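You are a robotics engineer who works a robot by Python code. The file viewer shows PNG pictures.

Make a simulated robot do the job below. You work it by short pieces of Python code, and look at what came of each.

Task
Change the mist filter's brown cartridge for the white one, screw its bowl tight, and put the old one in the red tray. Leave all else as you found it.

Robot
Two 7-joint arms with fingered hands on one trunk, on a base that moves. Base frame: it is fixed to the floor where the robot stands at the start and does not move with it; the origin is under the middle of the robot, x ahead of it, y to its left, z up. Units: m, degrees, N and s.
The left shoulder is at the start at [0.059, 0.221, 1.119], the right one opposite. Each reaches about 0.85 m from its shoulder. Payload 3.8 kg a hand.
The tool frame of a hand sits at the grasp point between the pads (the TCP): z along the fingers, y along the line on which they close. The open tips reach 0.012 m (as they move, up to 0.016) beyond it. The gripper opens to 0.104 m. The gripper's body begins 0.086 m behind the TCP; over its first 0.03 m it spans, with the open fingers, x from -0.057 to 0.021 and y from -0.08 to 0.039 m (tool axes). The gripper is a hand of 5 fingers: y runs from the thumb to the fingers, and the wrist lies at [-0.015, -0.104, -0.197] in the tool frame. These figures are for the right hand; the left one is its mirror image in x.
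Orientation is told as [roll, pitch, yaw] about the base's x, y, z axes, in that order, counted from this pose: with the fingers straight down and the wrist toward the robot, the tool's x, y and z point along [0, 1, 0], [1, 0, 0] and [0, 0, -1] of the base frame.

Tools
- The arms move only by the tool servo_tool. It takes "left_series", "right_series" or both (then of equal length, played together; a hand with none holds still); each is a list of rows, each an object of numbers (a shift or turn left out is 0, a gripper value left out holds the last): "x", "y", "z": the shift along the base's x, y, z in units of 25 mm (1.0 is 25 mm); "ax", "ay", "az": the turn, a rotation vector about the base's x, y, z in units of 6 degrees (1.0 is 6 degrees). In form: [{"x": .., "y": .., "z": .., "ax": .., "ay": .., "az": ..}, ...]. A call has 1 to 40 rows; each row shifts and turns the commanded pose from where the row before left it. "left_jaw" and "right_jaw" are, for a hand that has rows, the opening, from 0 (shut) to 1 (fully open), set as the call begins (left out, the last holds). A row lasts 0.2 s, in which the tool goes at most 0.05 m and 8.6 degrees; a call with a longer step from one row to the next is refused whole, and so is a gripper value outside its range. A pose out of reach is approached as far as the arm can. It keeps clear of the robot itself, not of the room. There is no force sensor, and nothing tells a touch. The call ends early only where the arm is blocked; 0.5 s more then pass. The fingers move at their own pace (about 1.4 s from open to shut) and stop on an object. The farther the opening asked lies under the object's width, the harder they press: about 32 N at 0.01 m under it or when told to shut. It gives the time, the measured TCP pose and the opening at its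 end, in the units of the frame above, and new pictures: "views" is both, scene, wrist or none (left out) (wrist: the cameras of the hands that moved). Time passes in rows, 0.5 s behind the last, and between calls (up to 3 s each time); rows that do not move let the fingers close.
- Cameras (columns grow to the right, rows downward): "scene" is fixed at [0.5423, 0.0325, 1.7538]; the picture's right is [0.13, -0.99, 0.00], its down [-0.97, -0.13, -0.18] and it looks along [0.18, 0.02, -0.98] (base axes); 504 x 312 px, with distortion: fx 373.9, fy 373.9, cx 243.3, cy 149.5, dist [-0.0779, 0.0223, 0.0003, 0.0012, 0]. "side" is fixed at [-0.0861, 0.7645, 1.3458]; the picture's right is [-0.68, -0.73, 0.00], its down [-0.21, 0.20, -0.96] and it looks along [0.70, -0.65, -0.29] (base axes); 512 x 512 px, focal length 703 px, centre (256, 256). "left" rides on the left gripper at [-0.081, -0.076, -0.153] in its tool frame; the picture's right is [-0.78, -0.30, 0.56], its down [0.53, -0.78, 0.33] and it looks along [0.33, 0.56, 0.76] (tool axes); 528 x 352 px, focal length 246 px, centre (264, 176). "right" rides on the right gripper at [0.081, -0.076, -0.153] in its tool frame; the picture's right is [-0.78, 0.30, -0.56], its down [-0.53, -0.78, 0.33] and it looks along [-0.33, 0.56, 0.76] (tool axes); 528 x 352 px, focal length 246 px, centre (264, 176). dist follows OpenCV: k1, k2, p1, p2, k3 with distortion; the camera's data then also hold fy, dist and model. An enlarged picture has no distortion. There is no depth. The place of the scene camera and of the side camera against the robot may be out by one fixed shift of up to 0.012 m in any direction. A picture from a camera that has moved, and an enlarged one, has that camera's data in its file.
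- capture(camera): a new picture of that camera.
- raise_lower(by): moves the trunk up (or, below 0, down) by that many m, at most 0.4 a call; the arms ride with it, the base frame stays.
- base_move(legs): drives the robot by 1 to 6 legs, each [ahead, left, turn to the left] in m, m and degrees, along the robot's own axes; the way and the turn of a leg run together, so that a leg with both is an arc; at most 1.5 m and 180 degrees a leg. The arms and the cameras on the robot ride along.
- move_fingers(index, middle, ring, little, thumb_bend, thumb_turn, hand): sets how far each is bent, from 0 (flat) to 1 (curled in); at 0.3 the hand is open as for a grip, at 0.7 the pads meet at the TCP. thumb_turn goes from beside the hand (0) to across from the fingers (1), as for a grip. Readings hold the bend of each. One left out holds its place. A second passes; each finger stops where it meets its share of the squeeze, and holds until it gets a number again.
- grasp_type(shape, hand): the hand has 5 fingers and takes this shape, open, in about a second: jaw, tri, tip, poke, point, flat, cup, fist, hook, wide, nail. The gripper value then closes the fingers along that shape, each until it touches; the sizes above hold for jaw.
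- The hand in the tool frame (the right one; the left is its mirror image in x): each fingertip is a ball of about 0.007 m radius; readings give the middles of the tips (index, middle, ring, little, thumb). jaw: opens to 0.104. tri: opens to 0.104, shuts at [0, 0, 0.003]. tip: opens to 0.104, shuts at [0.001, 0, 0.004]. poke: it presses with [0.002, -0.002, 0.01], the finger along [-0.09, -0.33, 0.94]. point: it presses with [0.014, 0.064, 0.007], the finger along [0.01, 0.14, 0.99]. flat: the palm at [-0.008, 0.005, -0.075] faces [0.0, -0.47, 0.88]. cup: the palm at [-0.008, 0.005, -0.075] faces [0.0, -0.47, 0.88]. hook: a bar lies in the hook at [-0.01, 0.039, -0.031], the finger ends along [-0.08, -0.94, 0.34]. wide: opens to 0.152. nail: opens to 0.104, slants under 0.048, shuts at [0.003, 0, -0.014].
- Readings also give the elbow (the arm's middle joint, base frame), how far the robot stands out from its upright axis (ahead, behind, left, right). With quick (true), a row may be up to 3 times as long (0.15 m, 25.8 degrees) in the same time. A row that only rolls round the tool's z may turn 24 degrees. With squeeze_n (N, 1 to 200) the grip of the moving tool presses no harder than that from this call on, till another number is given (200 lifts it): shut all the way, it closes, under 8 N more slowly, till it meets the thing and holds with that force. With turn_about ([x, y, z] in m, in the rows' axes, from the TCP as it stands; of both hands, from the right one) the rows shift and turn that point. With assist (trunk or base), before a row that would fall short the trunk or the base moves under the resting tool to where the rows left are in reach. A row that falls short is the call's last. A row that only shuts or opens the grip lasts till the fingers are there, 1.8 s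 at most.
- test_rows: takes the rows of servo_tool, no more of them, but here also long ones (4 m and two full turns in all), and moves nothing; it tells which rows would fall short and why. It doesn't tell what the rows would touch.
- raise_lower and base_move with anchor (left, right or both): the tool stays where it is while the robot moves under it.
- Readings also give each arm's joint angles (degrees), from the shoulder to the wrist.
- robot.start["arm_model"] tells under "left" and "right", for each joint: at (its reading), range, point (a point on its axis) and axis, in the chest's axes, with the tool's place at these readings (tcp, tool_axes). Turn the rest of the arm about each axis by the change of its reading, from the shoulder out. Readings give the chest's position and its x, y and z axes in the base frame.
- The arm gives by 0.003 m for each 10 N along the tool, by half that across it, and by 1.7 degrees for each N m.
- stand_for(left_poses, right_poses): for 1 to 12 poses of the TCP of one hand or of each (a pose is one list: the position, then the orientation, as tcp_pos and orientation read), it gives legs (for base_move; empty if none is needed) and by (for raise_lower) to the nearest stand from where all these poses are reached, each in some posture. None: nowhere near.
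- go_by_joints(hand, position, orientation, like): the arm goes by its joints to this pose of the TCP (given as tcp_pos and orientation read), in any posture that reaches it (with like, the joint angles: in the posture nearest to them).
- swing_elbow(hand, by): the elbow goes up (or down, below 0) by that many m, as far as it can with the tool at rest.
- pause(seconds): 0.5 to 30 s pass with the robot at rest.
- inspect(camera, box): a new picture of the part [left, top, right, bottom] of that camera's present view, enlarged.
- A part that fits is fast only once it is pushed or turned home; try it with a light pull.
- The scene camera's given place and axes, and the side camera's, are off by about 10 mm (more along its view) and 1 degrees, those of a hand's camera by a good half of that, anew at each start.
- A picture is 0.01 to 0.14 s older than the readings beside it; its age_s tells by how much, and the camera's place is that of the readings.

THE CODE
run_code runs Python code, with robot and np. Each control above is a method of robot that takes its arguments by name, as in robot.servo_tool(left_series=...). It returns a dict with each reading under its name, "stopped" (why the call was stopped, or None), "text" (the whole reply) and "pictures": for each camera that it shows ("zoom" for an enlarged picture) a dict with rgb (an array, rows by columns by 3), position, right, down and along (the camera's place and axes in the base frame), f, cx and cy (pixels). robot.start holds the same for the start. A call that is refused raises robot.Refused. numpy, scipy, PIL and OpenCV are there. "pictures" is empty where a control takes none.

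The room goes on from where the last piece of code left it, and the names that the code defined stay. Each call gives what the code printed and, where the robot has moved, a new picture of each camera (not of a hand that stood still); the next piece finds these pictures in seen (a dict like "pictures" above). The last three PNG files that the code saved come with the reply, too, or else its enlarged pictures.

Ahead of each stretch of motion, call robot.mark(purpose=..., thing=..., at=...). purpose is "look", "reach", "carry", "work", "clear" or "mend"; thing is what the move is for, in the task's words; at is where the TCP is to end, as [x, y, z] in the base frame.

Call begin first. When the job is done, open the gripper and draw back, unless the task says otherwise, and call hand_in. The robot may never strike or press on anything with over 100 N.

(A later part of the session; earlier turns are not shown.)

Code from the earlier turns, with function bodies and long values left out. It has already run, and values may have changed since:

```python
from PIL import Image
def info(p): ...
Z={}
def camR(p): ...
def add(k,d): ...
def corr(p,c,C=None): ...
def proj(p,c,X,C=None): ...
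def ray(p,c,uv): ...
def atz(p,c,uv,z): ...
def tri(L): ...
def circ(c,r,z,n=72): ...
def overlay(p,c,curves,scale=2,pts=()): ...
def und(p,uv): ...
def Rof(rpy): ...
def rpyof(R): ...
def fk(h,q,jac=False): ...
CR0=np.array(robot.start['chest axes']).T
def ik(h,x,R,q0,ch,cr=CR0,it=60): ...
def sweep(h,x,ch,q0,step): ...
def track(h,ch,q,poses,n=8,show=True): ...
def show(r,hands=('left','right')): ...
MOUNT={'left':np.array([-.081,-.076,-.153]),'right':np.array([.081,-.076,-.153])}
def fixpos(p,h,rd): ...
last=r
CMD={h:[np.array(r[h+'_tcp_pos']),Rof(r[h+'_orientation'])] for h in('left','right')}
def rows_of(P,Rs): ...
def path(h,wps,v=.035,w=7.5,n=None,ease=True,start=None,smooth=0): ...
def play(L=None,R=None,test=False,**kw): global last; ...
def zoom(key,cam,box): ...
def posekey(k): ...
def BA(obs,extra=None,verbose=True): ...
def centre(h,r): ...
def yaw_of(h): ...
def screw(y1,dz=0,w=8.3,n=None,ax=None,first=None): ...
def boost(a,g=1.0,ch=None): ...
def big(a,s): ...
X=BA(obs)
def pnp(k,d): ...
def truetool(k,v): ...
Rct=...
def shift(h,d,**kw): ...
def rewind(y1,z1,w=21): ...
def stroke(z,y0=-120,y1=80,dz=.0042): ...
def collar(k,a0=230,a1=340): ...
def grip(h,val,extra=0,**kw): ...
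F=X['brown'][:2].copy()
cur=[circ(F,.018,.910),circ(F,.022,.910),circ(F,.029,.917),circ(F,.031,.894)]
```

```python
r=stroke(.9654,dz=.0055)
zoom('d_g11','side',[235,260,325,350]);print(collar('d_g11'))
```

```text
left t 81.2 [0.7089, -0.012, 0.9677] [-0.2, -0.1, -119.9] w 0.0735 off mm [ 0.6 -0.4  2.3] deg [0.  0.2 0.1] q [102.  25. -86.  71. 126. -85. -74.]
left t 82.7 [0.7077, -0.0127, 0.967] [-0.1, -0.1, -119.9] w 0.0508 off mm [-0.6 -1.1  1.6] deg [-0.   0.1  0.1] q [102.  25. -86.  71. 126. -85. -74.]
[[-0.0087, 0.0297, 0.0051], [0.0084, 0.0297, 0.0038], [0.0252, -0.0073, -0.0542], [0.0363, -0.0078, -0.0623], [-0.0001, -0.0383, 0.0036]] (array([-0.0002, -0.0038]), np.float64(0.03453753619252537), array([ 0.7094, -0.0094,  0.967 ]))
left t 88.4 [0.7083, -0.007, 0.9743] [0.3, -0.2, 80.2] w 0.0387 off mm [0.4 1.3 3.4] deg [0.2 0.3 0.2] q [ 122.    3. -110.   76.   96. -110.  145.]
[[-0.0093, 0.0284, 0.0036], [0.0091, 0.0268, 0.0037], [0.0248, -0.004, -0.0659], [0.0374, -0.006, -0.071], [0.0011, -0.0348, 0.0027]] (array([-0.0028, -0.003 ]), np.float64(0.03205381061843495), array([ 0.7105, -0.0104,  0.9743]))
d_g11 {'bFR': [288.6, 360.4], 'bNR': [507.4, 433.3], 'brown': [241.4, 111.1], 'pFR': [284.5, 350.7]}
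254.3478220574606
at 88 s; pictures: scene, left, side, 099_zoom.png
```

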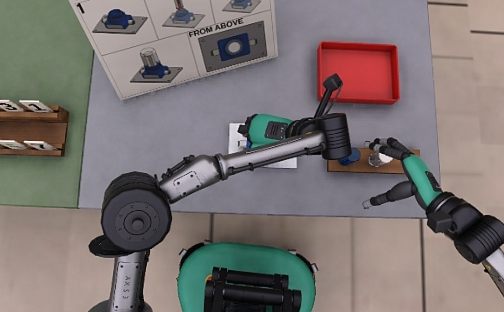

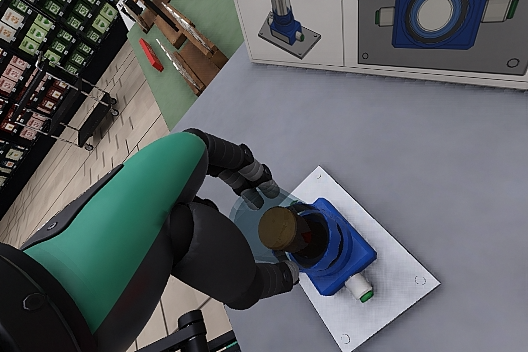

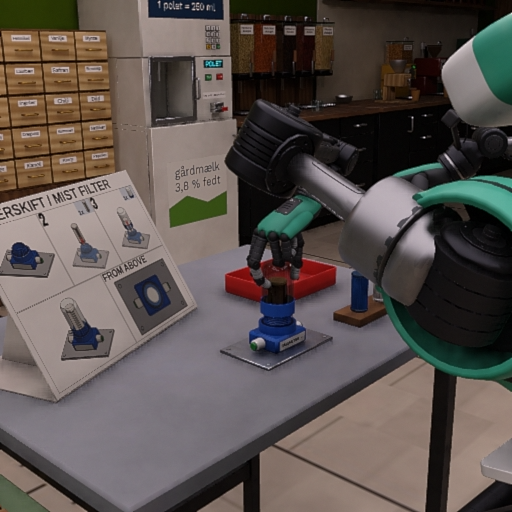

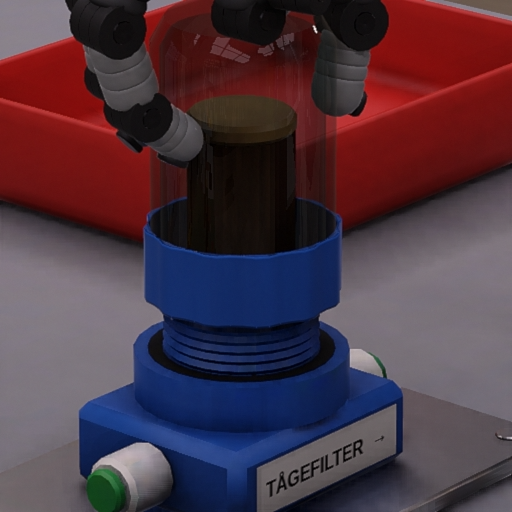

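```python
FREE=[CMD['left'][0].copy(),CMD['left'][1].copy()];FREEr=last
zoom('l_free','left',[200,145,500,345]);zoom('r_free','right',[80,120,230,240])
ch=np.array(last['chest position']);cam=np.array(Z['d_f']['position'])
def segd(a,b,c,d):
    s=np.linspace(0,1,60)[:,None];return np.linalg.norm((a+(b-a)*s)[:,None]-(c+(d-c)*s)[None],axis=2).min()
p0=CMD['left'][0]
for park,yaw in(([.66,.20,1.05],80),([.66,.22,1.05],50),([.68,.2,1.06],30),([.64,.2,1.05],0),([.64,.2,1.04],-30),([.70,.18,1.08],0),([.70,.18,1.06],-30),([.68,.22,1.05],-40)):
    q=track('left',ch,last['left_joint angles'],[(p0+[0,0,.078],[0,0,80]),(park,[0,0,yaw])],n=12,show=False)
    x,R,J,P=fk('left',q,True);P=ch+P@CR0.T;x=ch+CR0@x;tg=np.r_[F,.92]
    cpos=x+Rof([0,0,yaw])@MOUNT['left'];Rc=Rof([0,0,yaw])@Rct;v=(tg-cpos)@Rc
    print(park,yaw,np.round(q),'elbow',np.round(P[3],2),'sight: upper %.3f fore %.3f hand %.3f'%(segd(P[1],P[3],cam,tg),segd(P[3],P[5],cam,tg),segd(P[5],x-[0,0,.07],cam,tg)),'cam',np.round(cpos,2),'px',np.round(np.array([264,176])+246*v[:2]/v[2]))
```

```text
l_free {'bFL': [209.7, 56.2], 'bFR': [391.1, 241.6], 'bNL': [125.0, 139.2], 'bNR': [259.8, 344.2], 'brown': [134.4, 149.3], 'pFL': [212.1, 38.0], 'pFR': [428.6, 247.3], 'pNL': [110.8, 138.9]}
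r_free {'bFL': [223.5, 177.8], 'bFR': [443.9, 212.5], 'bNL': [142.8, 304.0], 'brown': [199.0, 132.2], 'pFL': [218.6, 164.3], 'pFR': [467.4, 202.8], 'pNL': [118.3, 319.3]}
[0.66, 0.2, 1.05] 80 [ 141.   42. -115.  109.   93. -112.  135.] elbow [0.44 0.37 1.26] sight: upper 0.100 fore 0.175 hand 0.107 cam [0.73 0.11 1.2 ] px [594. 492.]
[0.66, 0.22, 1.05] 50 [ 144.   56. -115.  121.   81. -101.  106.] elbow [0.39 0.42 1.24] sight: upper 0.076 fore 0.139 hand 0.115 cam [0.67 0.11 1.2 ] px [711. 336.]
[0.68, 0.2, 1.06] 30 [ 143.   58. -113.  120.   79.  -91.   87.] elbow [0.39 0.42 1.23] sight: upper 0.070 fore 0.133 hand 0.123 cam [0.65 0.09 1.21] px [607. 229.]
[0.64, 0.2, 1.05] 0 [ 142.   75. -110.  131.   82.  -78.   56.] elbow [0.33 0.47 1.18] sight: upper 0.027 fore 0.084 hand 0.095 cam [0.56 0.12 1.2 ] px [473.  91.]
[0.64, 0.2, 1.04] -30 [ 138.   81. -108.  126.   96.  -67.   17.] elbow [0.31 0.47 1.16] sight: upper 0.008 fore 0.072 hand 0.102 cam [0.53 0.17 1.19] px [366.  75.]
[0.7, 0.18, 1.08] 0 [ 139.   62. -107.  116.   84.  -76.   54.] elbow [0.38 0.44 1.22] sight: upper 0.059 fore 0.121 hand 0.135 cam [0.62 0.1  1.23] px [495. 157.]
[0.7, 0.18, 1.06] -30 [ 133.   68. -105.  112.   98.  -65.   16.] elbow [0.37 0.45 1.19] sight: upper 0.038 fore 0.104 hand 0.132 cam [0.59 0.15 1.21] px [407. 107.]
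[0.68, 0.22, 1.05] -40 [ 134.   76. -106.  112.  106.  -66.   -3.] elbow [0.34 0.47 1.17] sight: upper 0.018 fore 0.084 hand 0.145 cam [0.57 0.21 1.2 ] px [373.  72.]
at 88 s; pictures: 101_zoom.png, 102_zoom.png
```

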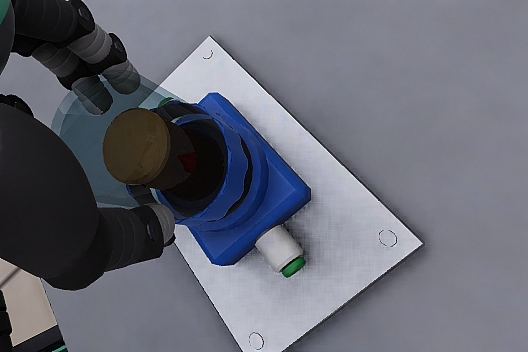

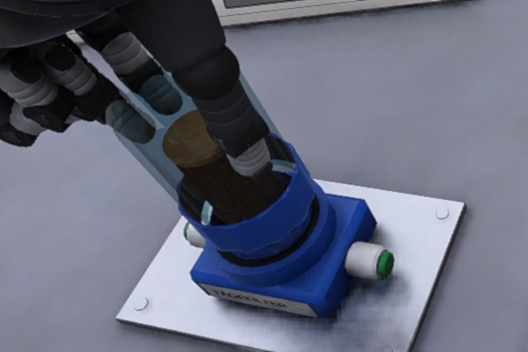

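```python
PARK=np.array([.66,.28,1.06])
RB=Rof([40,0,0]);PIN=np.array([0,-.001,.0035])
GB=np.r_[F,.950]-RB@PIN;print(GB)
robot.mark(purpose='carry',thing="mist filter's bowl",at=PARK.tolist())
p0=CMD['left'][0]
L1=path('left',[(p0+[0,0,.082],CMD['left'][1])],v=.018,ease=False,n=5)
L2=path('left',[(p0+[-.004,.03,.092],CMD['left'][1]),(PARK,CMD['left'][1])],v=.042,start=(L1[0][-1],L1[1][-1]))
L=(L1[0]+L2[0][1:],L1[1]+L2[1][1:])
t=play(L=L,test=True)['text'];print(t);assert t.startswith('every')
r=play(L=L)
robot.mark(purpose='reach',thing='brown cartridge',at=GB.tolist())
r=robot.grasp_type(shape='tri',hand='right')
Rr=path('right',[(GB-RB@[0,0,.11]+[-.01,-.02,0],RB),(GB-RB@[0,0,.055],RB)],v=.035,smooth=1)
t=play(R=Rr,test=True)['text'];print(t);assert t.startswith('every')
r=play(R=Rr,right_jaw=.62)
zoom('r_b0','right',[200,145,500,345]);zoom('d_b0','side',[235,260,325,350]);zoom('s_b0','scene',[221,115,305,172]);
```

```text
[ 0.7092 -0.0124  0.9527]
every row is in reach
left fingertips at the last pose, as now bent (base frame): [[0.674, 0.306, 1.058], [0.656, 0.308, 1.058], [0.635, 0.28, 1.128], [0.623, 0.28, 1.133], [0.653, 0.245, 1.059]]
left t 91.5 [0.6599, 0.2784, 1.059] [0.2, 0.0, 80.0] w 0.0381 off mm [-0.1 -1.6 -1. ] deg [0.  0.2 0. ] q [ 152.   51. -128.  110.   90. -108.  124.]
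every row is in reach
right fingertips at the last pose, as now bent (base frame): [[0.768, -0.039, 0.999], [0.769, -0.052, 0.986], [0.703, -0.099, 1.017], [0.701, -0.112, 1.014], [0.651, -0.047, 0.994]]
right t 94.5 [0.7099, -0.0499, 0.9959] [40.0, 0.1, 0.1] w 0.0641 off mm [ 0.7 -2.1  1.1] deg [-0.   0.1  0.1] q [  69.   47.  -53.  120. -122.   63. -101.]
r_b0 {'bFR': [183.0, 179.6], 'bNR': [163.9, 318.6], 'blue': [474.8, 334.2], 'brown': [32.0, 151.5], 'kFL': [316.5, 271.5], 'pFR': [199.0, 169.9], 'pNR': [179.2, 342.8]}
d_b0 {'bFR': [288.6, 360.4], 'bNR': [507.4, 433.3], 'brown': [241.4, 111.1], 'pFR': [284.5, 350.7]}
s_b0 {'bFL': [90.7, 66.3], 'bFR': [415.8, 76.7], 'bNL': [83.8, 257.9], 'bNR': [414.3, 268.4], 'brown': [269.0, 114.6], 'pFL': [68.8, 44.5], 'pFR': [438.2, 56.1], 'pNL': [60.2, 280.9], 'pNR': [437.5, 291.8]}
at 94 s; pictures: scene, right, left, side, 108_zoom.png, 109_zoom.png, 110_zoom.png
```

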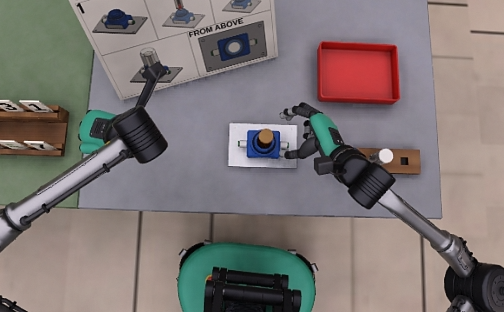

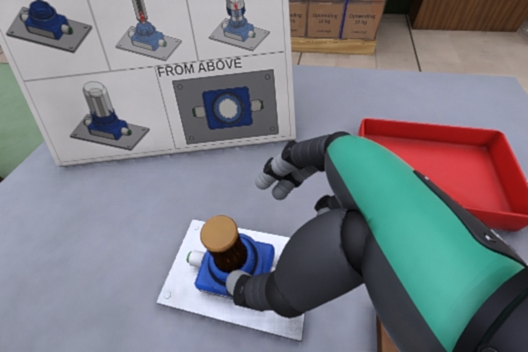

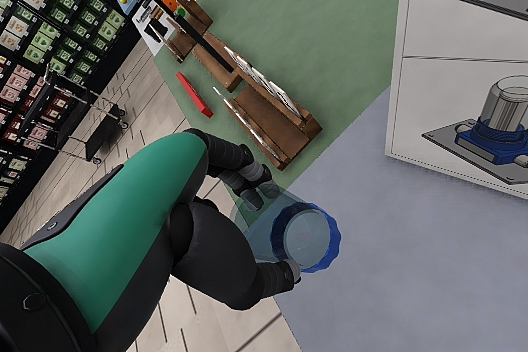

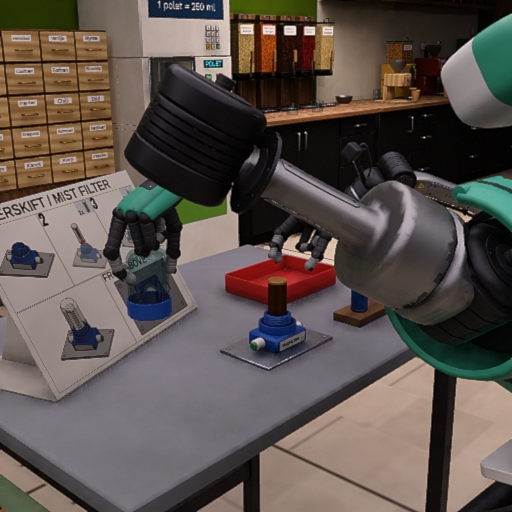

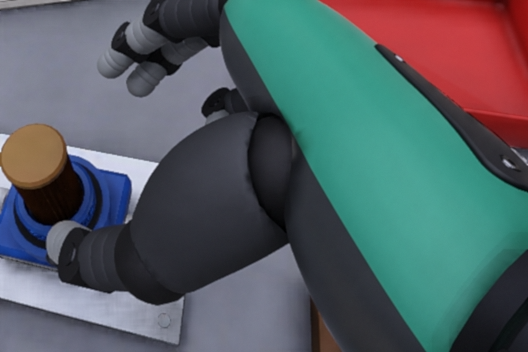

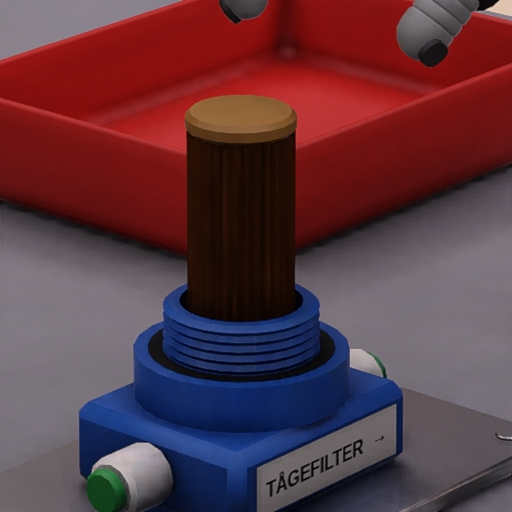

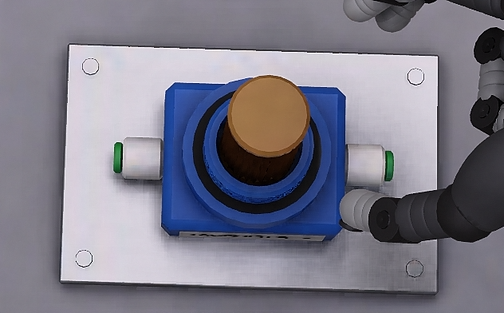

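```python
GB=GB+[0,.001,-.0005]
robot.mark(purpose='reach',thing='brown cartridge',at=GB.tolist())
r=play(R=path('right',[(GB,RB)],v=.02))
r=grip('right',0,extra=2);print(r['right_fingertips'])
BROWNr=r
zoom('r_b1','right',[170,140,380,340]);zoom('d_b1','side',[235,260,325,350]);zoom('s_b1','scene',[221,115,305,172]);
```

```text
right t 95.7 [0.7089, -0.0113, 0.9528] [40.2, 0.1, 0.1] w 0.0641 off mm [-0.3  0.1  0.6] deg [0.2 0.1 0.1] q [  66.   42.  -58.  118. -132.   61.  -97.]
right t 98.3 [0.7089, -0.0118, 0.9528] [40.0, 0.1, 0.1] w 0.0223 off mm [-0.3 -0.4  0.6] deg [-0.   0.1  0.1] q [  66.   42.  -58.  118. -132.   61.  -97.]
[[0.0094, 0.017, 0.0036], [-0.009, 0.019, 0.0028], [-0.0246, -0.0071, -0.0622], [-0.0357, -0.0066, -0.0684], [0.0005, -0.0206, 0.0027]]
r_b1 {'bFL': [156.1, 137.7], 'bFR': [377.8, 177.7], 'bNL': [103.5, 274.3], 'bNR': [369.8, 341.2], 'brown': [226.9, 136.2], 'pFL': [147.9, 123.4], 'pFR': [394.9, 166.7], 'pNL': [80.7, 290.6]}
d_b1 {'bFR': [288.6, 360.4], 'bNR': [507.4, 433.3], 'brown': [241.4, 111.1], 'pFR': [284.5, 350.7]}
s_b1 {'bFL': [90.7, 66.3], 'bFR': [415.8, 76.7], 'bNL': [83.8, 257.9], 'bNR': [414.3, 268.4], 'brown': [269.0, 114.6], 'pFL': [68.8, 44.5], 'pFR': [438.2, 56.1], 'pNL': [60.2, 280.9], 'pNR': [437.5, 291.8]}
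at 98 s; pictures: scene, right, side, 114_zoom.png, 115_zoom.png, 116_zoom.png
```

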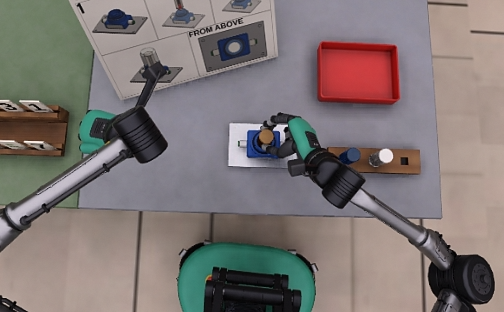

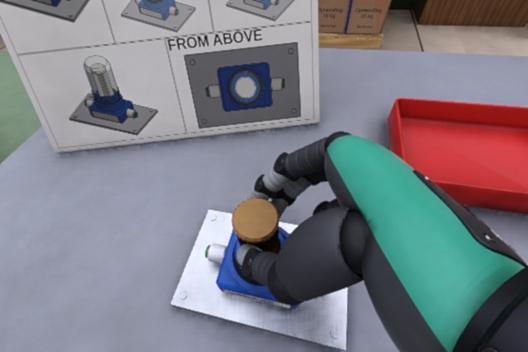

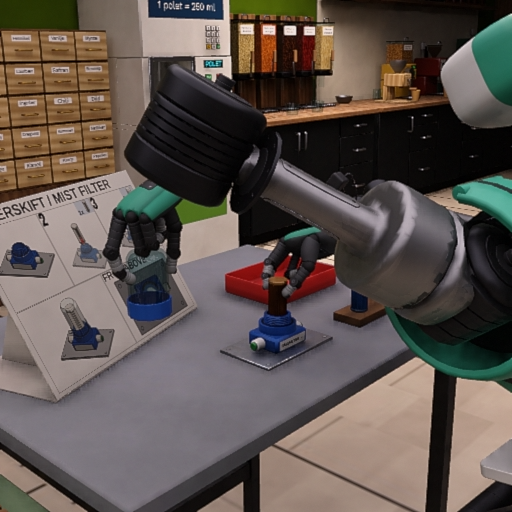

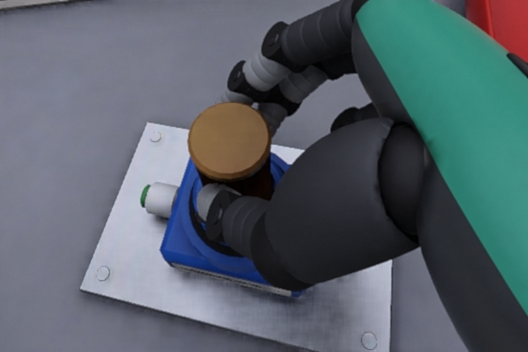

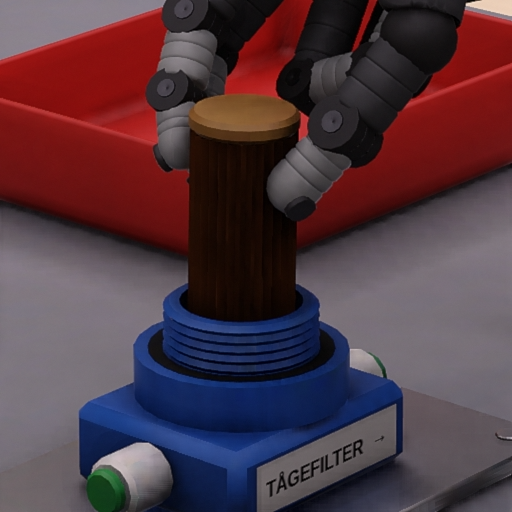

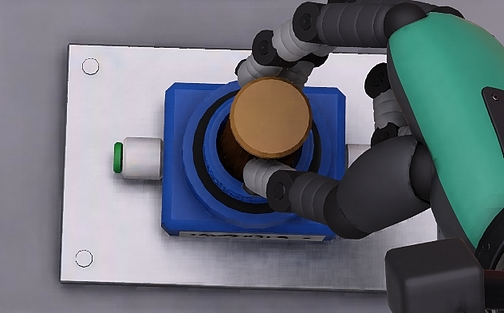

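```python
robot.mark(purpose='work',thing='brown cartridge',at=(GB+[0,0,.012]).tolist())
r=play(R=shift('right',[0,0,.012],n=5));print(r['right_fingertips'])
zoom('d_b2','side',[235,250,335,350]);zoom('s_b2','scene',[221,115,305,172]);
```

```text
right t 99.6 [0.7085, -0.0119, 0.9647] [40.0, 0.1, 0.1] w 0.0223 off mm [-0.7 -0.5  0.5] deg [-0.   0.1  0.1] q [  68.   42.  -57.  118. -130.   62.  -97.]
[[0.0094, 0.017, 0.0036], [-0.009, 0.019, 0.0028], [-0.0249, -0.0043, -0.0662], [-0.0365, -0.0066, -0.07], [0.0005, -0.0206, 0.0027]]
d_b2 {'bFR': [259.6, 375.5], 'bNR': [456.6, 441.2], 'brown': [217.2, 151.2], 'kFL': [505.2, 318.5], 'pFR': [256.0, 366.9], 'pNR': [499.0, 445.0]}
s_b2 {'bFL': [90.7, 66.3], 'bFR': [415.8, 76.7], 'bNL': [83.8, 257.9], 'bNR': [414.3, 268.4], 'brown': [269.0, 114.6], 'pFL': [68.8, 44.5], 'pFR': [438.2, 56.1], 'pNL': [60.2, 280.9], 'pNR': [437.5, 291.8]}
at 100 s; pictures: scene, right, side, 119_zoom.png, 120_zoom.png
```

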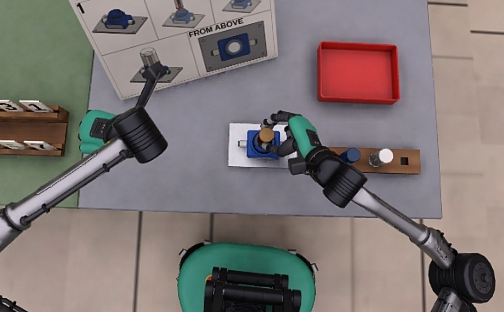

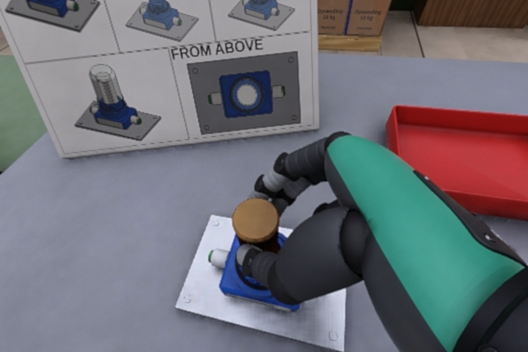

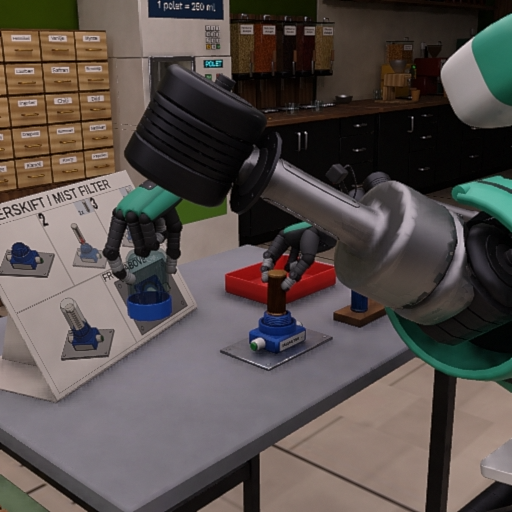

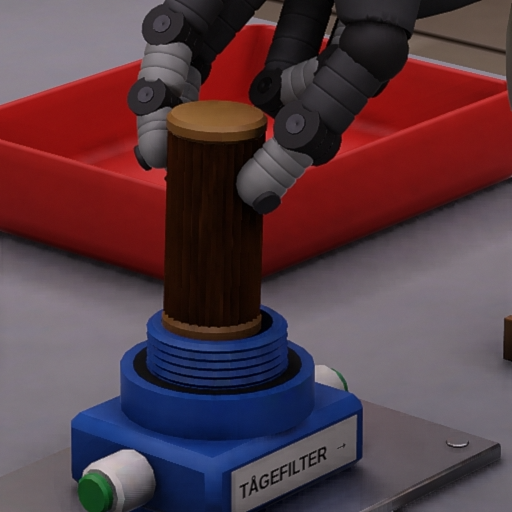

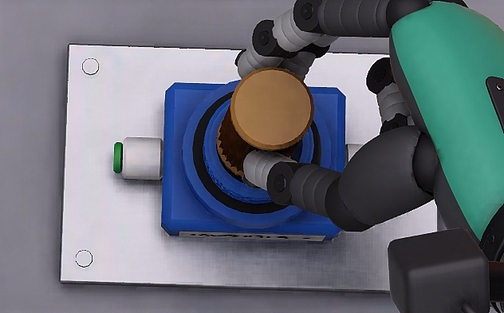

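```python
Z['d_tray']=robot.inspect(camera='side',box=[215,220,345,350])['pictures']['zoom']
Z['s_tray']=robot.inspect(camera='scene',box=[300,35,415,110])['pictures']['zoom']
zoom('r_tray','right',[370,90,528,225])
print(info(Z['d_tray']),info(Z['s_tray']))
```

```text
r_tray {}
{'position': [-0.0861, 0.7645, 1.3458], 'right': [-0.678, -0.735, 0.0], 'down': [-0.2126, 0.1961, -0.9573], 'along': [0.7036, -0.6491, -0.2892], 'f': 2770.1, 'cx': 161.5, 'cy': 141.8, 'age_s': 0.043} {'position': [0.5423, 0.0325, 1.7538], 'right': [0.1289, -0.9917, 0.0], 'down': [-0.9746, -0.1267, -0.1847], 'along': [0.1832, 0.0238, -0.9828], 'f': 1508.5, 'cx': -216.3, 'cy': 472.2, 'age_s': 0.035}
at 100 s; pictures: 122_zoom.png, 123_zoom.png, 124_zoom.png
```

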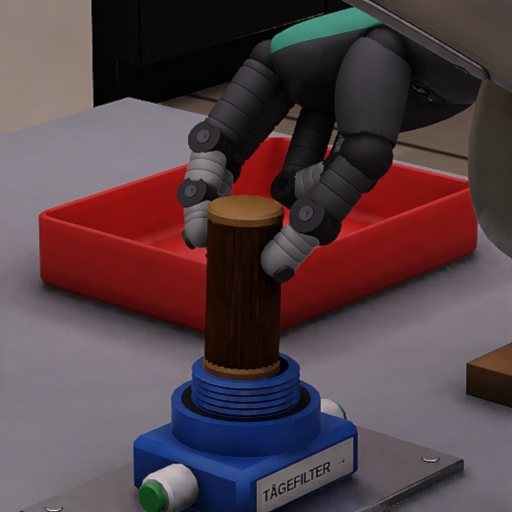

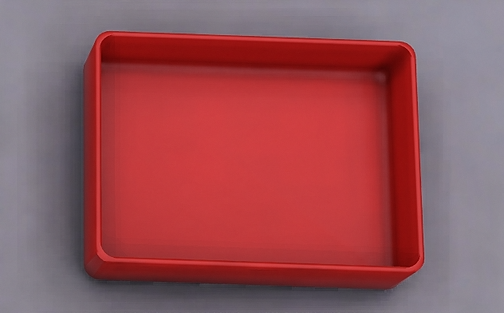

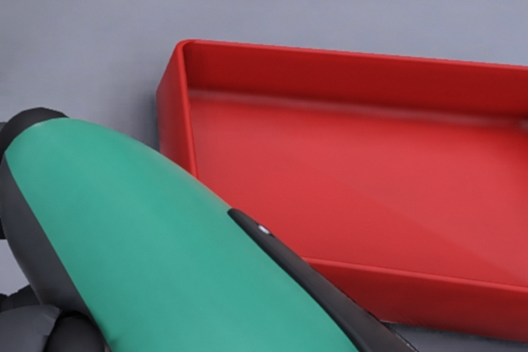

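```python
FLt=tri([(Z['s_tray'],'s',(101,33)),(Z['d_tray'],'d',(40,214)),(Z['r_tray'],'r',(181,41))]);print('FL',FLt)
zr=FLt[2]
TR=[atz(Z['s_tray'],'s',uv,zr) for uv in((98,30),(415,42),(424,271),(96,261))];print(np.array(TR))
print('bottom', tri([(Z['s_tray'],'s',(85,66)),(Z['d_tray'],'d',(41,280)),(Z['r_tray'],'r',(157,95))]))
print('rack bottom',atz(Z['d_rack'],'d',(28,384),.847),X['kFL'])
# the cartridge in the tool frame
axis_t=RB.T@np.array([0,0,1.]);top_t=PIN+axis_t*.0175;bot_t=PIN-axis_t*.0555;tip_t=PIN-axis_t*.070
for roll,pitch,yaw in((-40,0,20),(-42,0,10),(-45,0,0),(-40,0,30)):
    R=Rof([roll,pitch,yaw]);T=np.array([.905,-.215,0]);T[2]=.851+.0165-(R@bot_t)[2]+.0005
    print((roll,pitch,yaw),'TCP',T,'top',T+R@top_t,'bot',T+R@bot_t,'tip',T+R@tip_t,'\n   cam',T+R@MOUNT['right'],'wrist',T+R@[-.015,-.104,-.197],'index',T+R@[.0094,.017,.0036],'thumb base',T+R@[.024,-.05,-.07],'knuckle',T+R@[.024,.04,-.07])
    p0=CMD['right'][0]
    Rr=path('right',[(p0+[0,0,.035],RB),(T+[-.03,.02,.11],Rof([roll*.75,0,yaw])),(T+[0,0,.05],R),(T,R)],v=.04,w=8.3,smooth=1)
    print(len(Rr[0]),play(R=Rr,test=True)['text'])
```

```text
FL [ 0.9862 -0.1303  0.8843]
[[ 0.9886 -0.1282  0.8843]
 [ 1.0036 -0.3266  0.8843]
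 [ 0.8547 -0.3375  0.8843]
 [ 0.8383 -0.138   0.8843]]
bottom [ 0.9815 -0.128   0.8481]
rack bottom [ 0.7207 -0.1703  0.847 ] [ 0.7211 -0.1707  0.8624]
(-40, 0, 20) TCP [ 0.905  -0.215   0.8803] top [ 0.8989 -0.2013  0.8807] bot [ 0.9235 -0.2688  0.868 ] tip [ 0.9284 -0.2822  0.8655] 
   cam [ 0.7787 -0.0903  0.9455] wrist [ 0.7679 -0.1424  1.0409] index [ 0.9193 -0.2046  0.8715] thumb base [ 0.8363 -0.1725  0.9185] knuckle [ 0.9209 -0.1418  0.9185]
15 every row is in reach
right fingertips at the last pose, as now bent (base frame): [[0.921, -0.205, 0.872], [0.926, -0.217, 0.884], [0.894, -0.195, 0.947], [0.894, -0.202, 0.958], [0.886, -0.224, 0.878]]
(-42, 0, 10) TCP [ 0.905  -0.215   0.8783] top [ 0.9014 -0.2004  0.8782] bot [ 0.914  -0.2716  0.868 ] tip [ 0.9165 -0.2857  0.866 ] 
   cam [ 0.8019 -0.0681  0.9378] wrist [ 0.7816 -0.1142  1.0348] index [ 0.9209 -0.2075  0.8694] thumb base [ 0.8445 -0.16    0.9143] knuckle [ 0.9332 -0.1444  0.9143]
15 every row is in reach
right fingertips at the last pose, as now bent (base frame): [[0.922, -0.208, 0.87], [0.926, -0.22, 0.883], [0.897, -0.191, 0.945], [0.896, -0.197, 0.956], [0.885, -0.221, 0.877]]
(-45, 0, 0) TCP [ 0.905  -0.215   0.8753] top [ 0.904  -0.2     0.8744] bot [ 0.904  -0.2728  0.868 ] tip [ 0.904  -0.2872  0.8667] 
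   cam [ 0.829  -0.0495  0.9262] wrist [ 0.801  -0.0863  1.0252] index [ 0.922  -0.2109  0.8661] thumb base [ 0.855  -0.1485  0.9078] knuckle [ 0.945  -0.1485  0.9078]
15 every row is in reach
right fingertips at the last pose, as now bent (base frame): [[0.923, -0.212, 0.867], [0.924, -0.224, 0.88], [0.901, -0.186, 0.94], [0.899, -0.192, 0.952], [0.884, -0.217, 0.874]]
(-40, 0, 30) TCP [ 0.905  -0.215   0.8803] top [ 0.8966 -0.2025  0.8807] bot [ 0.9326 -0.2648  0.868 ] tip [ 0.9397 -0.2771  0.8655] 
   cam [ 0.759  -0.1141  0.9455] wrist [ 0.7574 -0.1673  1.0409] index [ 0.9173 -0.2023  0.8715] thumb base [ 0.83   -0.1851  0.9185] knuckle [ 0.908  -0.1401  0.9185]
15 every row is in reach
right fingertips at the last pose, as now bent (base frame): [[0.919, -0.202, 0.872], [0.926, -0.213, 0.884], [0.891, -0.197, 0.947], [0.892, -0.203, 0.958], [0.888, -0.227, 0.878]]
at 100 s; pictures: scene, side
```

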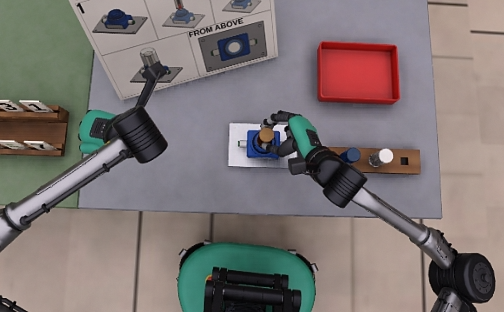

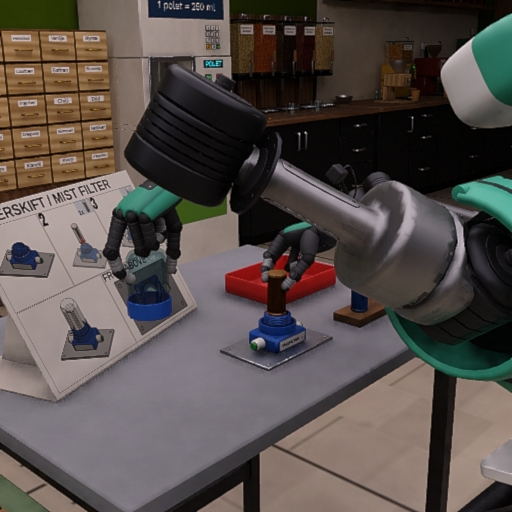

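```python
RT=Rof([-44,0,5]);T=np.array([.92,-.212,0]);T[2]=.851+.0165-(RT@bot_t)[2]+.0005;print(T)
robot.mark(purpose='carry',thing='brown cartridge',at=T.tolist())
p0=CMD['right'][0]
A=path('right',[(p0+[0,0,.032],RB)],n=2,ease=False)
B=path('right',[(p0+[.02,-.02,.052],Rof([33,0,0])),(T+[-.025,.02,.115],Rof([-32,0,4])),(T+[0,0,.055],RT),(T+[0,0,.012],RT)],v=.035,w=8.2,smooth=1,start=(A[0][-1],A[1][-1]))
C=path('right',[(T,RT)],n=2,start=(B[0][-1],B[1][-1]))
Rr=(A[0]+B[0][1:]+C[0][1:],A[1]+B[1][1:]+C[1][1:])
t=play(R=Rr,test=True)['text'];print(len(Rr[0]),t);assert t.startswith('every')
r=play(R=Rr)
zoom('s_t1','scene',[300,35,415,110]);zoom('r_t1','right',[170,140,380,340]);zoom('d_neck','side',[245,290,330,375])
```

```text
[ 0.92   -0.212   0.8763]
19 every row is in reach
right fingertips at the last pose, as now bent (base frame): [[0.938, -0.207, 0.868], [0.94, -0.219, 0.881], [0.914, -0.185, 0.942], [0.912, -0.191, 0.953], [0.899, -0.216, 0.875]]
right t 103.6 [0.9205, -0.2112, 0.8775] [-44.1, -0.1, 5.0] w 0.0223 off mm [0.5 0.8 1.2] deg [-0.1 -0.1 -0. ] q [  96.   12. -100.   52. -143.   74. -146.]
s_t1 {}
r_t1 {}
d_neck {'bFR': [245.3, 200.9], 'bNL': [137.8, 443.0], 'bNR': [477.1, 278.1], 'pFR': [241.0, 190.7], 'pNL': [141.7, 474.0]}
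at 104 s; pictures: scene, right, side, 132_zoom.png, 133_zoom.png, 134_zoom.png
```

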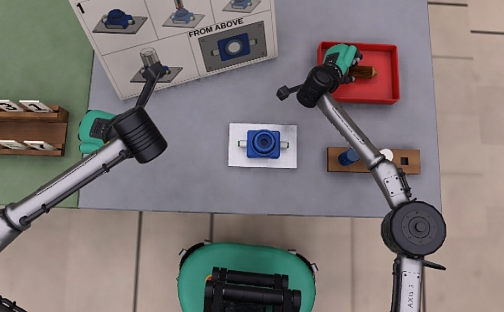

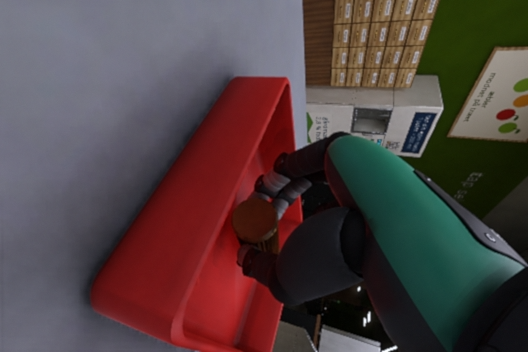

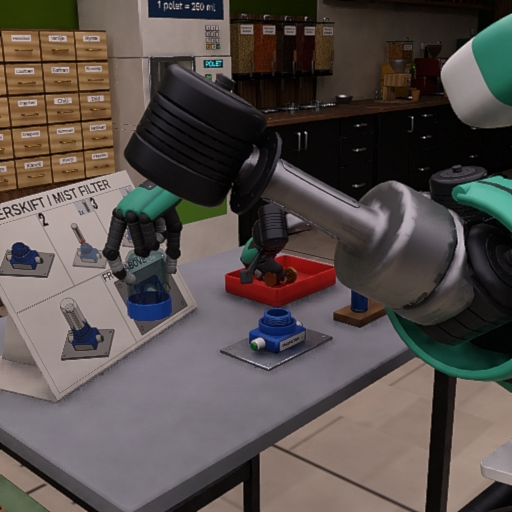

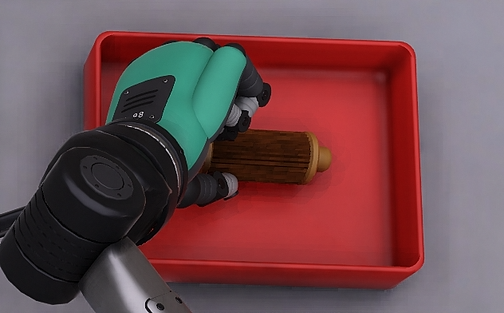

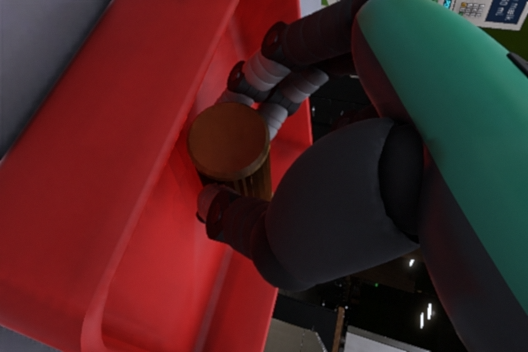

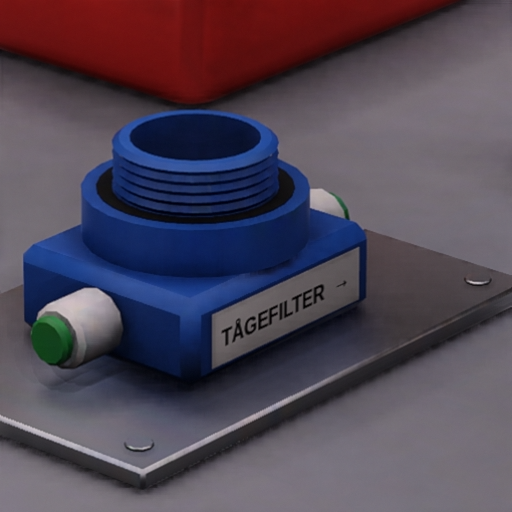

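```python
robot.mark(purpose='clear',thing='brown cartridge',at=(T+[0,0,.07]).tolist())
r=grip('right',.58,extra=1)
GW=np.r_[X['white'][:2],X['white'][2]-.0175]-RB@PIN+[0,.0005,-.0005];print(GW)
robot.mark(purpose='reach',thing='white cartridge',at=GW.tolist())
Rr=path('right',[(T+[0,0,.07],RT),(T+[-.04,-.03,.125],Rof([-25,0,4])),(GW-RB@[0,0,.11]+[.02,0,0],Rof([35,0,0])),(GW-RB@[0,0,.055],RB)],v=.038,w=8.2,smooth=1)
t=play(R=Rr,test=True)['text'];print(len(Rr[0]),t);assert t.startswith('every')
r=play(R=Rr,right_jaw=.62)
zoom('s_neck','scene',[221,115,305,172]);zoom('r_w0','right',[130,150,340,350]);zoom('s_w0','scene',[340,128,424,185])
```

```text
right t 105.5 [0.9208, -0.2111, 0.8772] [-44.0, 0.0, 5.2] w 0.0609 off mm [0.8 0.9 0.9] deg [ 0.  -0.   0.2] q [  95.   12. -100.   52. -143.   74. -146.]
[ 0.7021 -0.29    0.9203]
16 every row is in reach
right fingertips at the last pose, as now bent (base frame): [[0.739, -0.316, 0.966], [0.739, -0.33, 0.954], [0.695, -0.381, 0.99], [0.694, -0.394, 0.987], [0.663, -0.324, 0.961]]
right t 109.0 [0.7024, -0.3269, 0.9648] [40.3, 0.0, 0.0] w 0.0642 off mm [ 0.3 -1.6  2.4] deg [0.3 0.  0. ] q [  80.   90.  -73.  109.  -64.   40. -160.]
s_neck {'bFL': [90.7, 66.3], 'bFR': [415.8, 76.7], 'bNL': [83.8, 257.9], 'bNR': [414.3, 268.4], 'brown': [269.0, 114.6], 'pFL': [68.8, 44.5], 'pFR': [438.2, 56.1], 'pNL': [60.2, 280.9], 'pNR': [437.5, 291.8]}
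r_w0 {'bFR': [55.6, 58.5], 'blue': [98.6, 116.7], 'hFL': [368.6, 198.5], 'hFR': [400.0, 205.3], 'hNL': [363.1, 230.0], 'hNR': [396.1, 237.1], 'kFL': [119.0, 119.4], 'kFR': [454.6, 182.2], 'kNR': [449.0, 290.5], 'pFR': [75.4, 51.9], 'white': [235.5, 142.7]}
s_w0 {'blue': [92.7, 144.5], 'hFL': [353.2, 160.0], 'hFR': [394.6, 161.9], 'hNL': [354.1, 200.4], 'hNR': [396.0, 201.8], 'kFR': [459.8, 119.7], 'kNR': [465.2, 249.9], 'white': [273.0, 150.2]}
at 109 s; pictures: scene, right, side, 139_zoom.png, 140_zoom.png, 141_zoom.png
```

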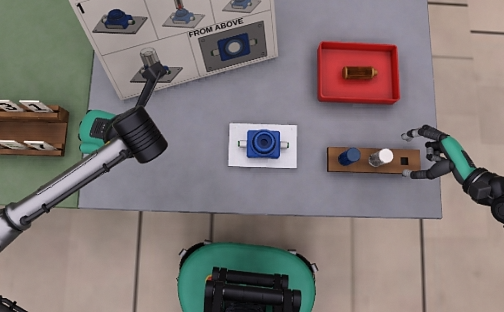

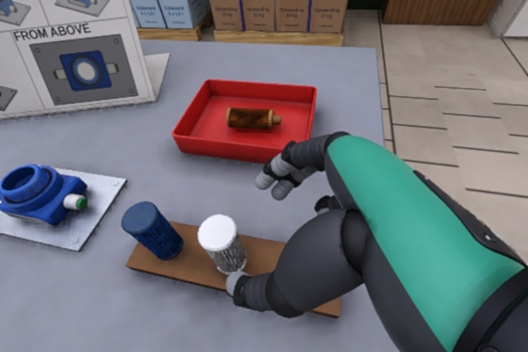

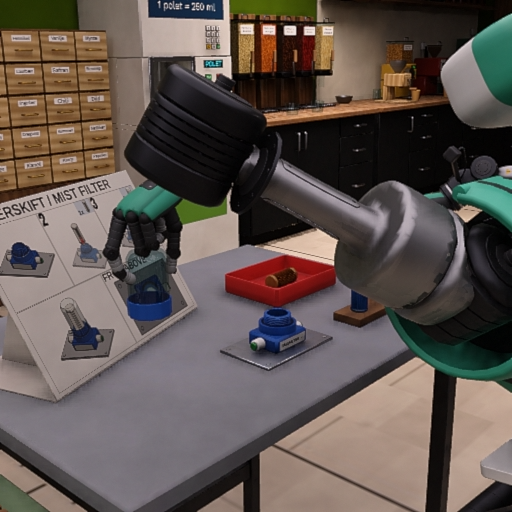

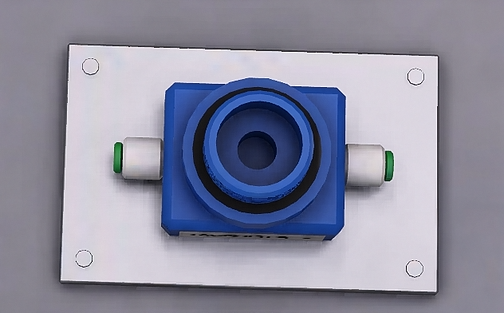

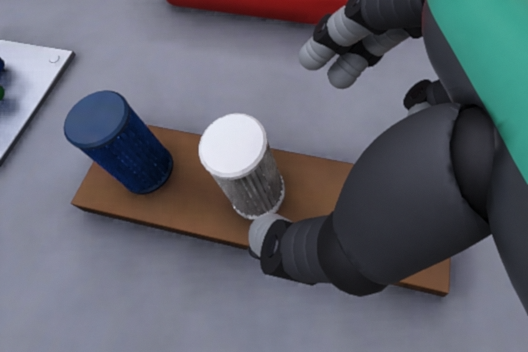

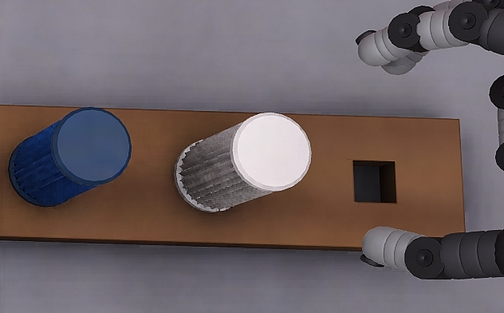

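```python
wb=atz(Z['r_b0'],'r',(33.5,153.5),X['brown'][2])-X['brown'];ww=atz(Z['r_w0'],'r',(232.5,144),X['white'][2])-X['white'];print(wb,ww)
GW2=GW+np.r_[(ww-wb)[:2]*.7,0]+[0,.0005,-.001];print(GW2)
robot.mark(purpose='reach',thing='white cartridge',at=GW2.tolist())
Rr=path('right',[(GW2,RB)],v=.02)
t=play(R=Rr,test=True)['text'];assert t.startswith('every'),t
r=play(R=Rr)
p=zoom('r_w1','right',[170,140,380,340])
r=grip('right',0,extra=2);print(r['right_fingertips'])
zoom('r_w2','right',[170,140,380,340]);zoom('s_w2','scene',[340,128,424,185]);
```

```text
[-0.0008 -0.0011  0.    ] [-0.0011  0.0011  0.    ]
[ 0.7019 -0.2879  0.9193]
right t 110.1 [0.703, -0.2871, 0.9211] [40.3, 0.1, 0.0] w 0.0642 off mm [1.1 0.8 1.8] deg [ 0.3  0.1 -0. ] q [  76.   87.  -76.  113.  -73.   33. -153.]
r_w1 {'blue': [58.3, 108.6], 'hFL': [377.9, 211.5], 'hFR': [417.1, 219.6], 'hNL': [375.3, 249.4], 'hNR': [416.9, 258.2], 'kFL': [72.6, 119.9], 'kFR': [480.3, 191.9], 'kNR': [491.1, 324.6], 'pFR': [18.8, 45.8], 'white': [234.0, 139.5]}
right t 112.8 [0.7037, -0.2873, 0.9209] [40.2, 0.0, 0.0] w 0.0208 off mm [1.8 0.6 1.6] deg [0.2 0.  0. ] q [  77.   87.  -76.  113.  -73.   33. -153.]
[[0.0069, 0.0171, 0.0035], [-0.0093, 0.0187, 0.0032], [-0.0252, -0.007, -0.0634], [-0.0366, -0.0067, -0.0678], [0.0011, -0.0221, 0.0037]]
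r_w2 {'blue': [56.9, 109.7], 'hFL': [376.8, 212.7], 'hFR': [416.0, 220.8], 'hNL': [374.2, 250.7], 'hNR': [415.7, 259.4], 'kFL': [71.4, 120.7], 'kFR': [479.2, 193.1], 'kNR': [489.9, 326.0], 'pFR': [17.7, 46.5], 'white': [232.9, 140.7]}
s_w2 {'blue': [92.7, 144.5], 'hFL': [353.2, 160.0], 'hFR': [394.6, 161.9], 'hNL': [354.1, 200.4], 'hNR': [396.0, 201.8], 'kFR': [459.8, 119.7], 'kNR': [465.2, 249.9], 'white': [273.0, 150.2]}
at 113 s; pictures: scene, right, side, 145_zoom.png, 147_zoom.png, 148_zoom.png
```

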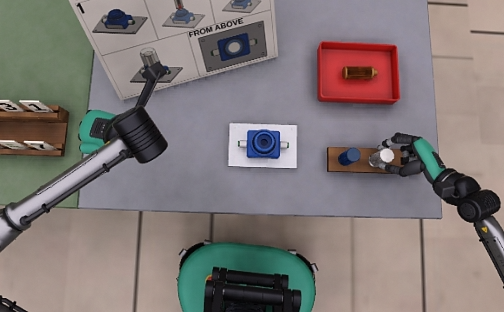

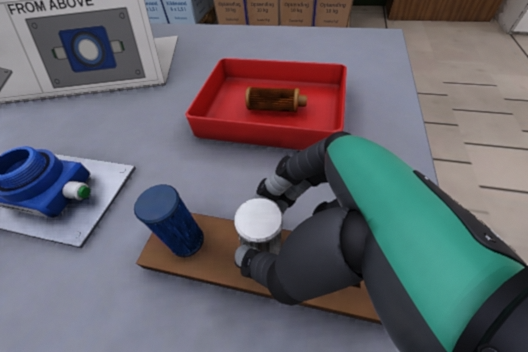

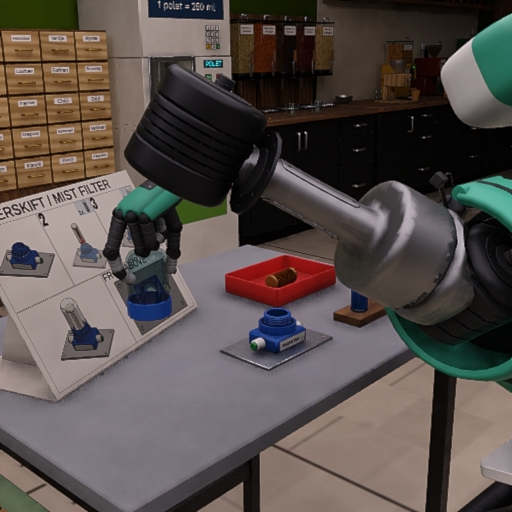

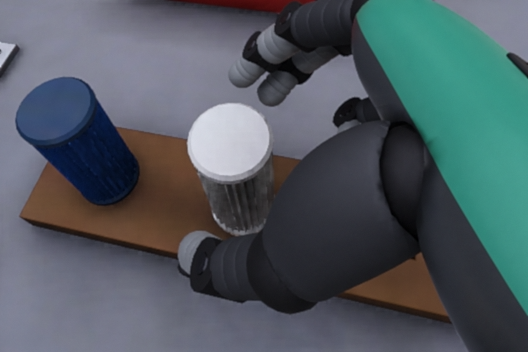

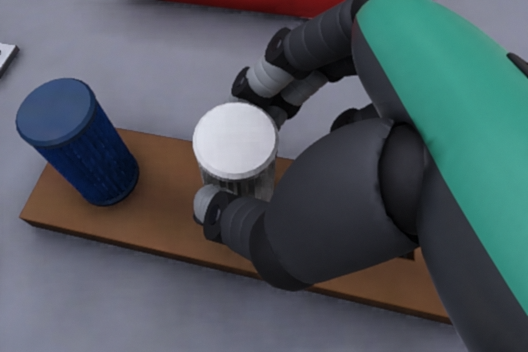

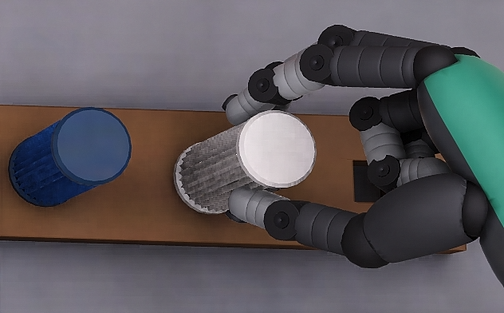

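```python
H=GB+[0,0,.036]
robot.mark(purpose='carry',thing='white cartridge',at=H.tolist())
p0=CMD['right'][0]
A=path('right',[(p0+[0,0,.03],RB)],n=3,ease=False)
B=path('right',[(p0+[0,0,.095],RB),(p0+[0,.035,.112],RB),(H+[0,-.05,.04],RB),(H+[0,0,.02],RB),(H,RB)],v=.035,smooth=1,start=(A[0][-1],A[1][-1]))
Rr=(A[0]+B[0][1:],A[1]+B[1][1:]);print(np.array(Rr[0]))
t=play(R=Rr,test=True)['text'];assert t.startswith('every'),t
r=play(R=Rr);print(r['right_fingertips'])
zoom('d_w3','side',[228,240,328,340]);zoom('s_w3','scene',[221,112,305,169]);zoom('r_w3','right',[170,140,380,340]);
```

```text
[[ 0.7019 -0.2879  0.9193]
 [ 0.7019 -0.2879  0.9293]
 [ 0.7019 -0.2879  0.9393]
 [ 0.7019 -0.2879  0.9493]
 [ 0.7019 -0.2879  0.9703]
 [ 0.7019 -0.2836  0.997 ]
 [ 0.702  -0.2672  1.019 ]
 [ 0.7026 -0.2388  1.0288]
 [ 0.7037 -0.2057  1.0305]
 [ 0.705  -0.1722  1.03  ]
 [ 0.7063 -0.1386  1.0294]
 [ 0.7076 -0.1051  1.0289]
 [ 0.7086 -0.0719  1.0263]
 [ 0.7091 -0.0405  1.0181]
 [ 0.7092 -0.0185  1.0044]
 [ 0.7092 -0.0114  0.9882]]
right t 116.5 [0.7109, -0.0093, 0.992] [40.2, 0.1, 0.0] w 0.0192 off mm [1.7 2.1 3.8] deg [ 0.2  0.1 -0. ] q [  89.   46.  -77.  118. -123.   54.  -88.]
[[0.0087, 0.0168, 0.0037], [-0.0105, 0.0174, 0.0026], [-0.0245, -0.0044, -0.0664], [-0.037, -0.0045, -0.0705], [0.0029, -0.0214, 0.0031]]
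d_w3 {'bFR': [295.5, 426.7], 'bNR': [492.5, 492.4], 'brown': [253.1, 202.4], 'pFR': [291.9, 418.1]}
s_w3 {'bFL': [90.7, 82.5], 'bFR': [415.8, 92.9], 'bNL': [83.8, 274.1], 'bNR': [414.3, 284.6], 'brown': [269.0, 130.8], 'pFL': [68.8, 60.7], 'pFR': [438.2, 72.3], 'pNL': [60.2, 297.1], 'pNR': [437.5, 308.0]}
r_w3 {'bFL': [170.6, 165.4], 'bFR': [372.3, 203.7], 'bNL': [126.4, 292.9], 'brown': [240.4, 181.9], 'kFL': [524.3, 302.7], 'pFL': [162.7, 151.7], 'pFR': [387.8, 193.2], 'pNL': [106.2, 307.7]}
at 116 s; pictures: scene, right, side, 152_zoom.png, 153_zoom.png, 154_zoom.png
```

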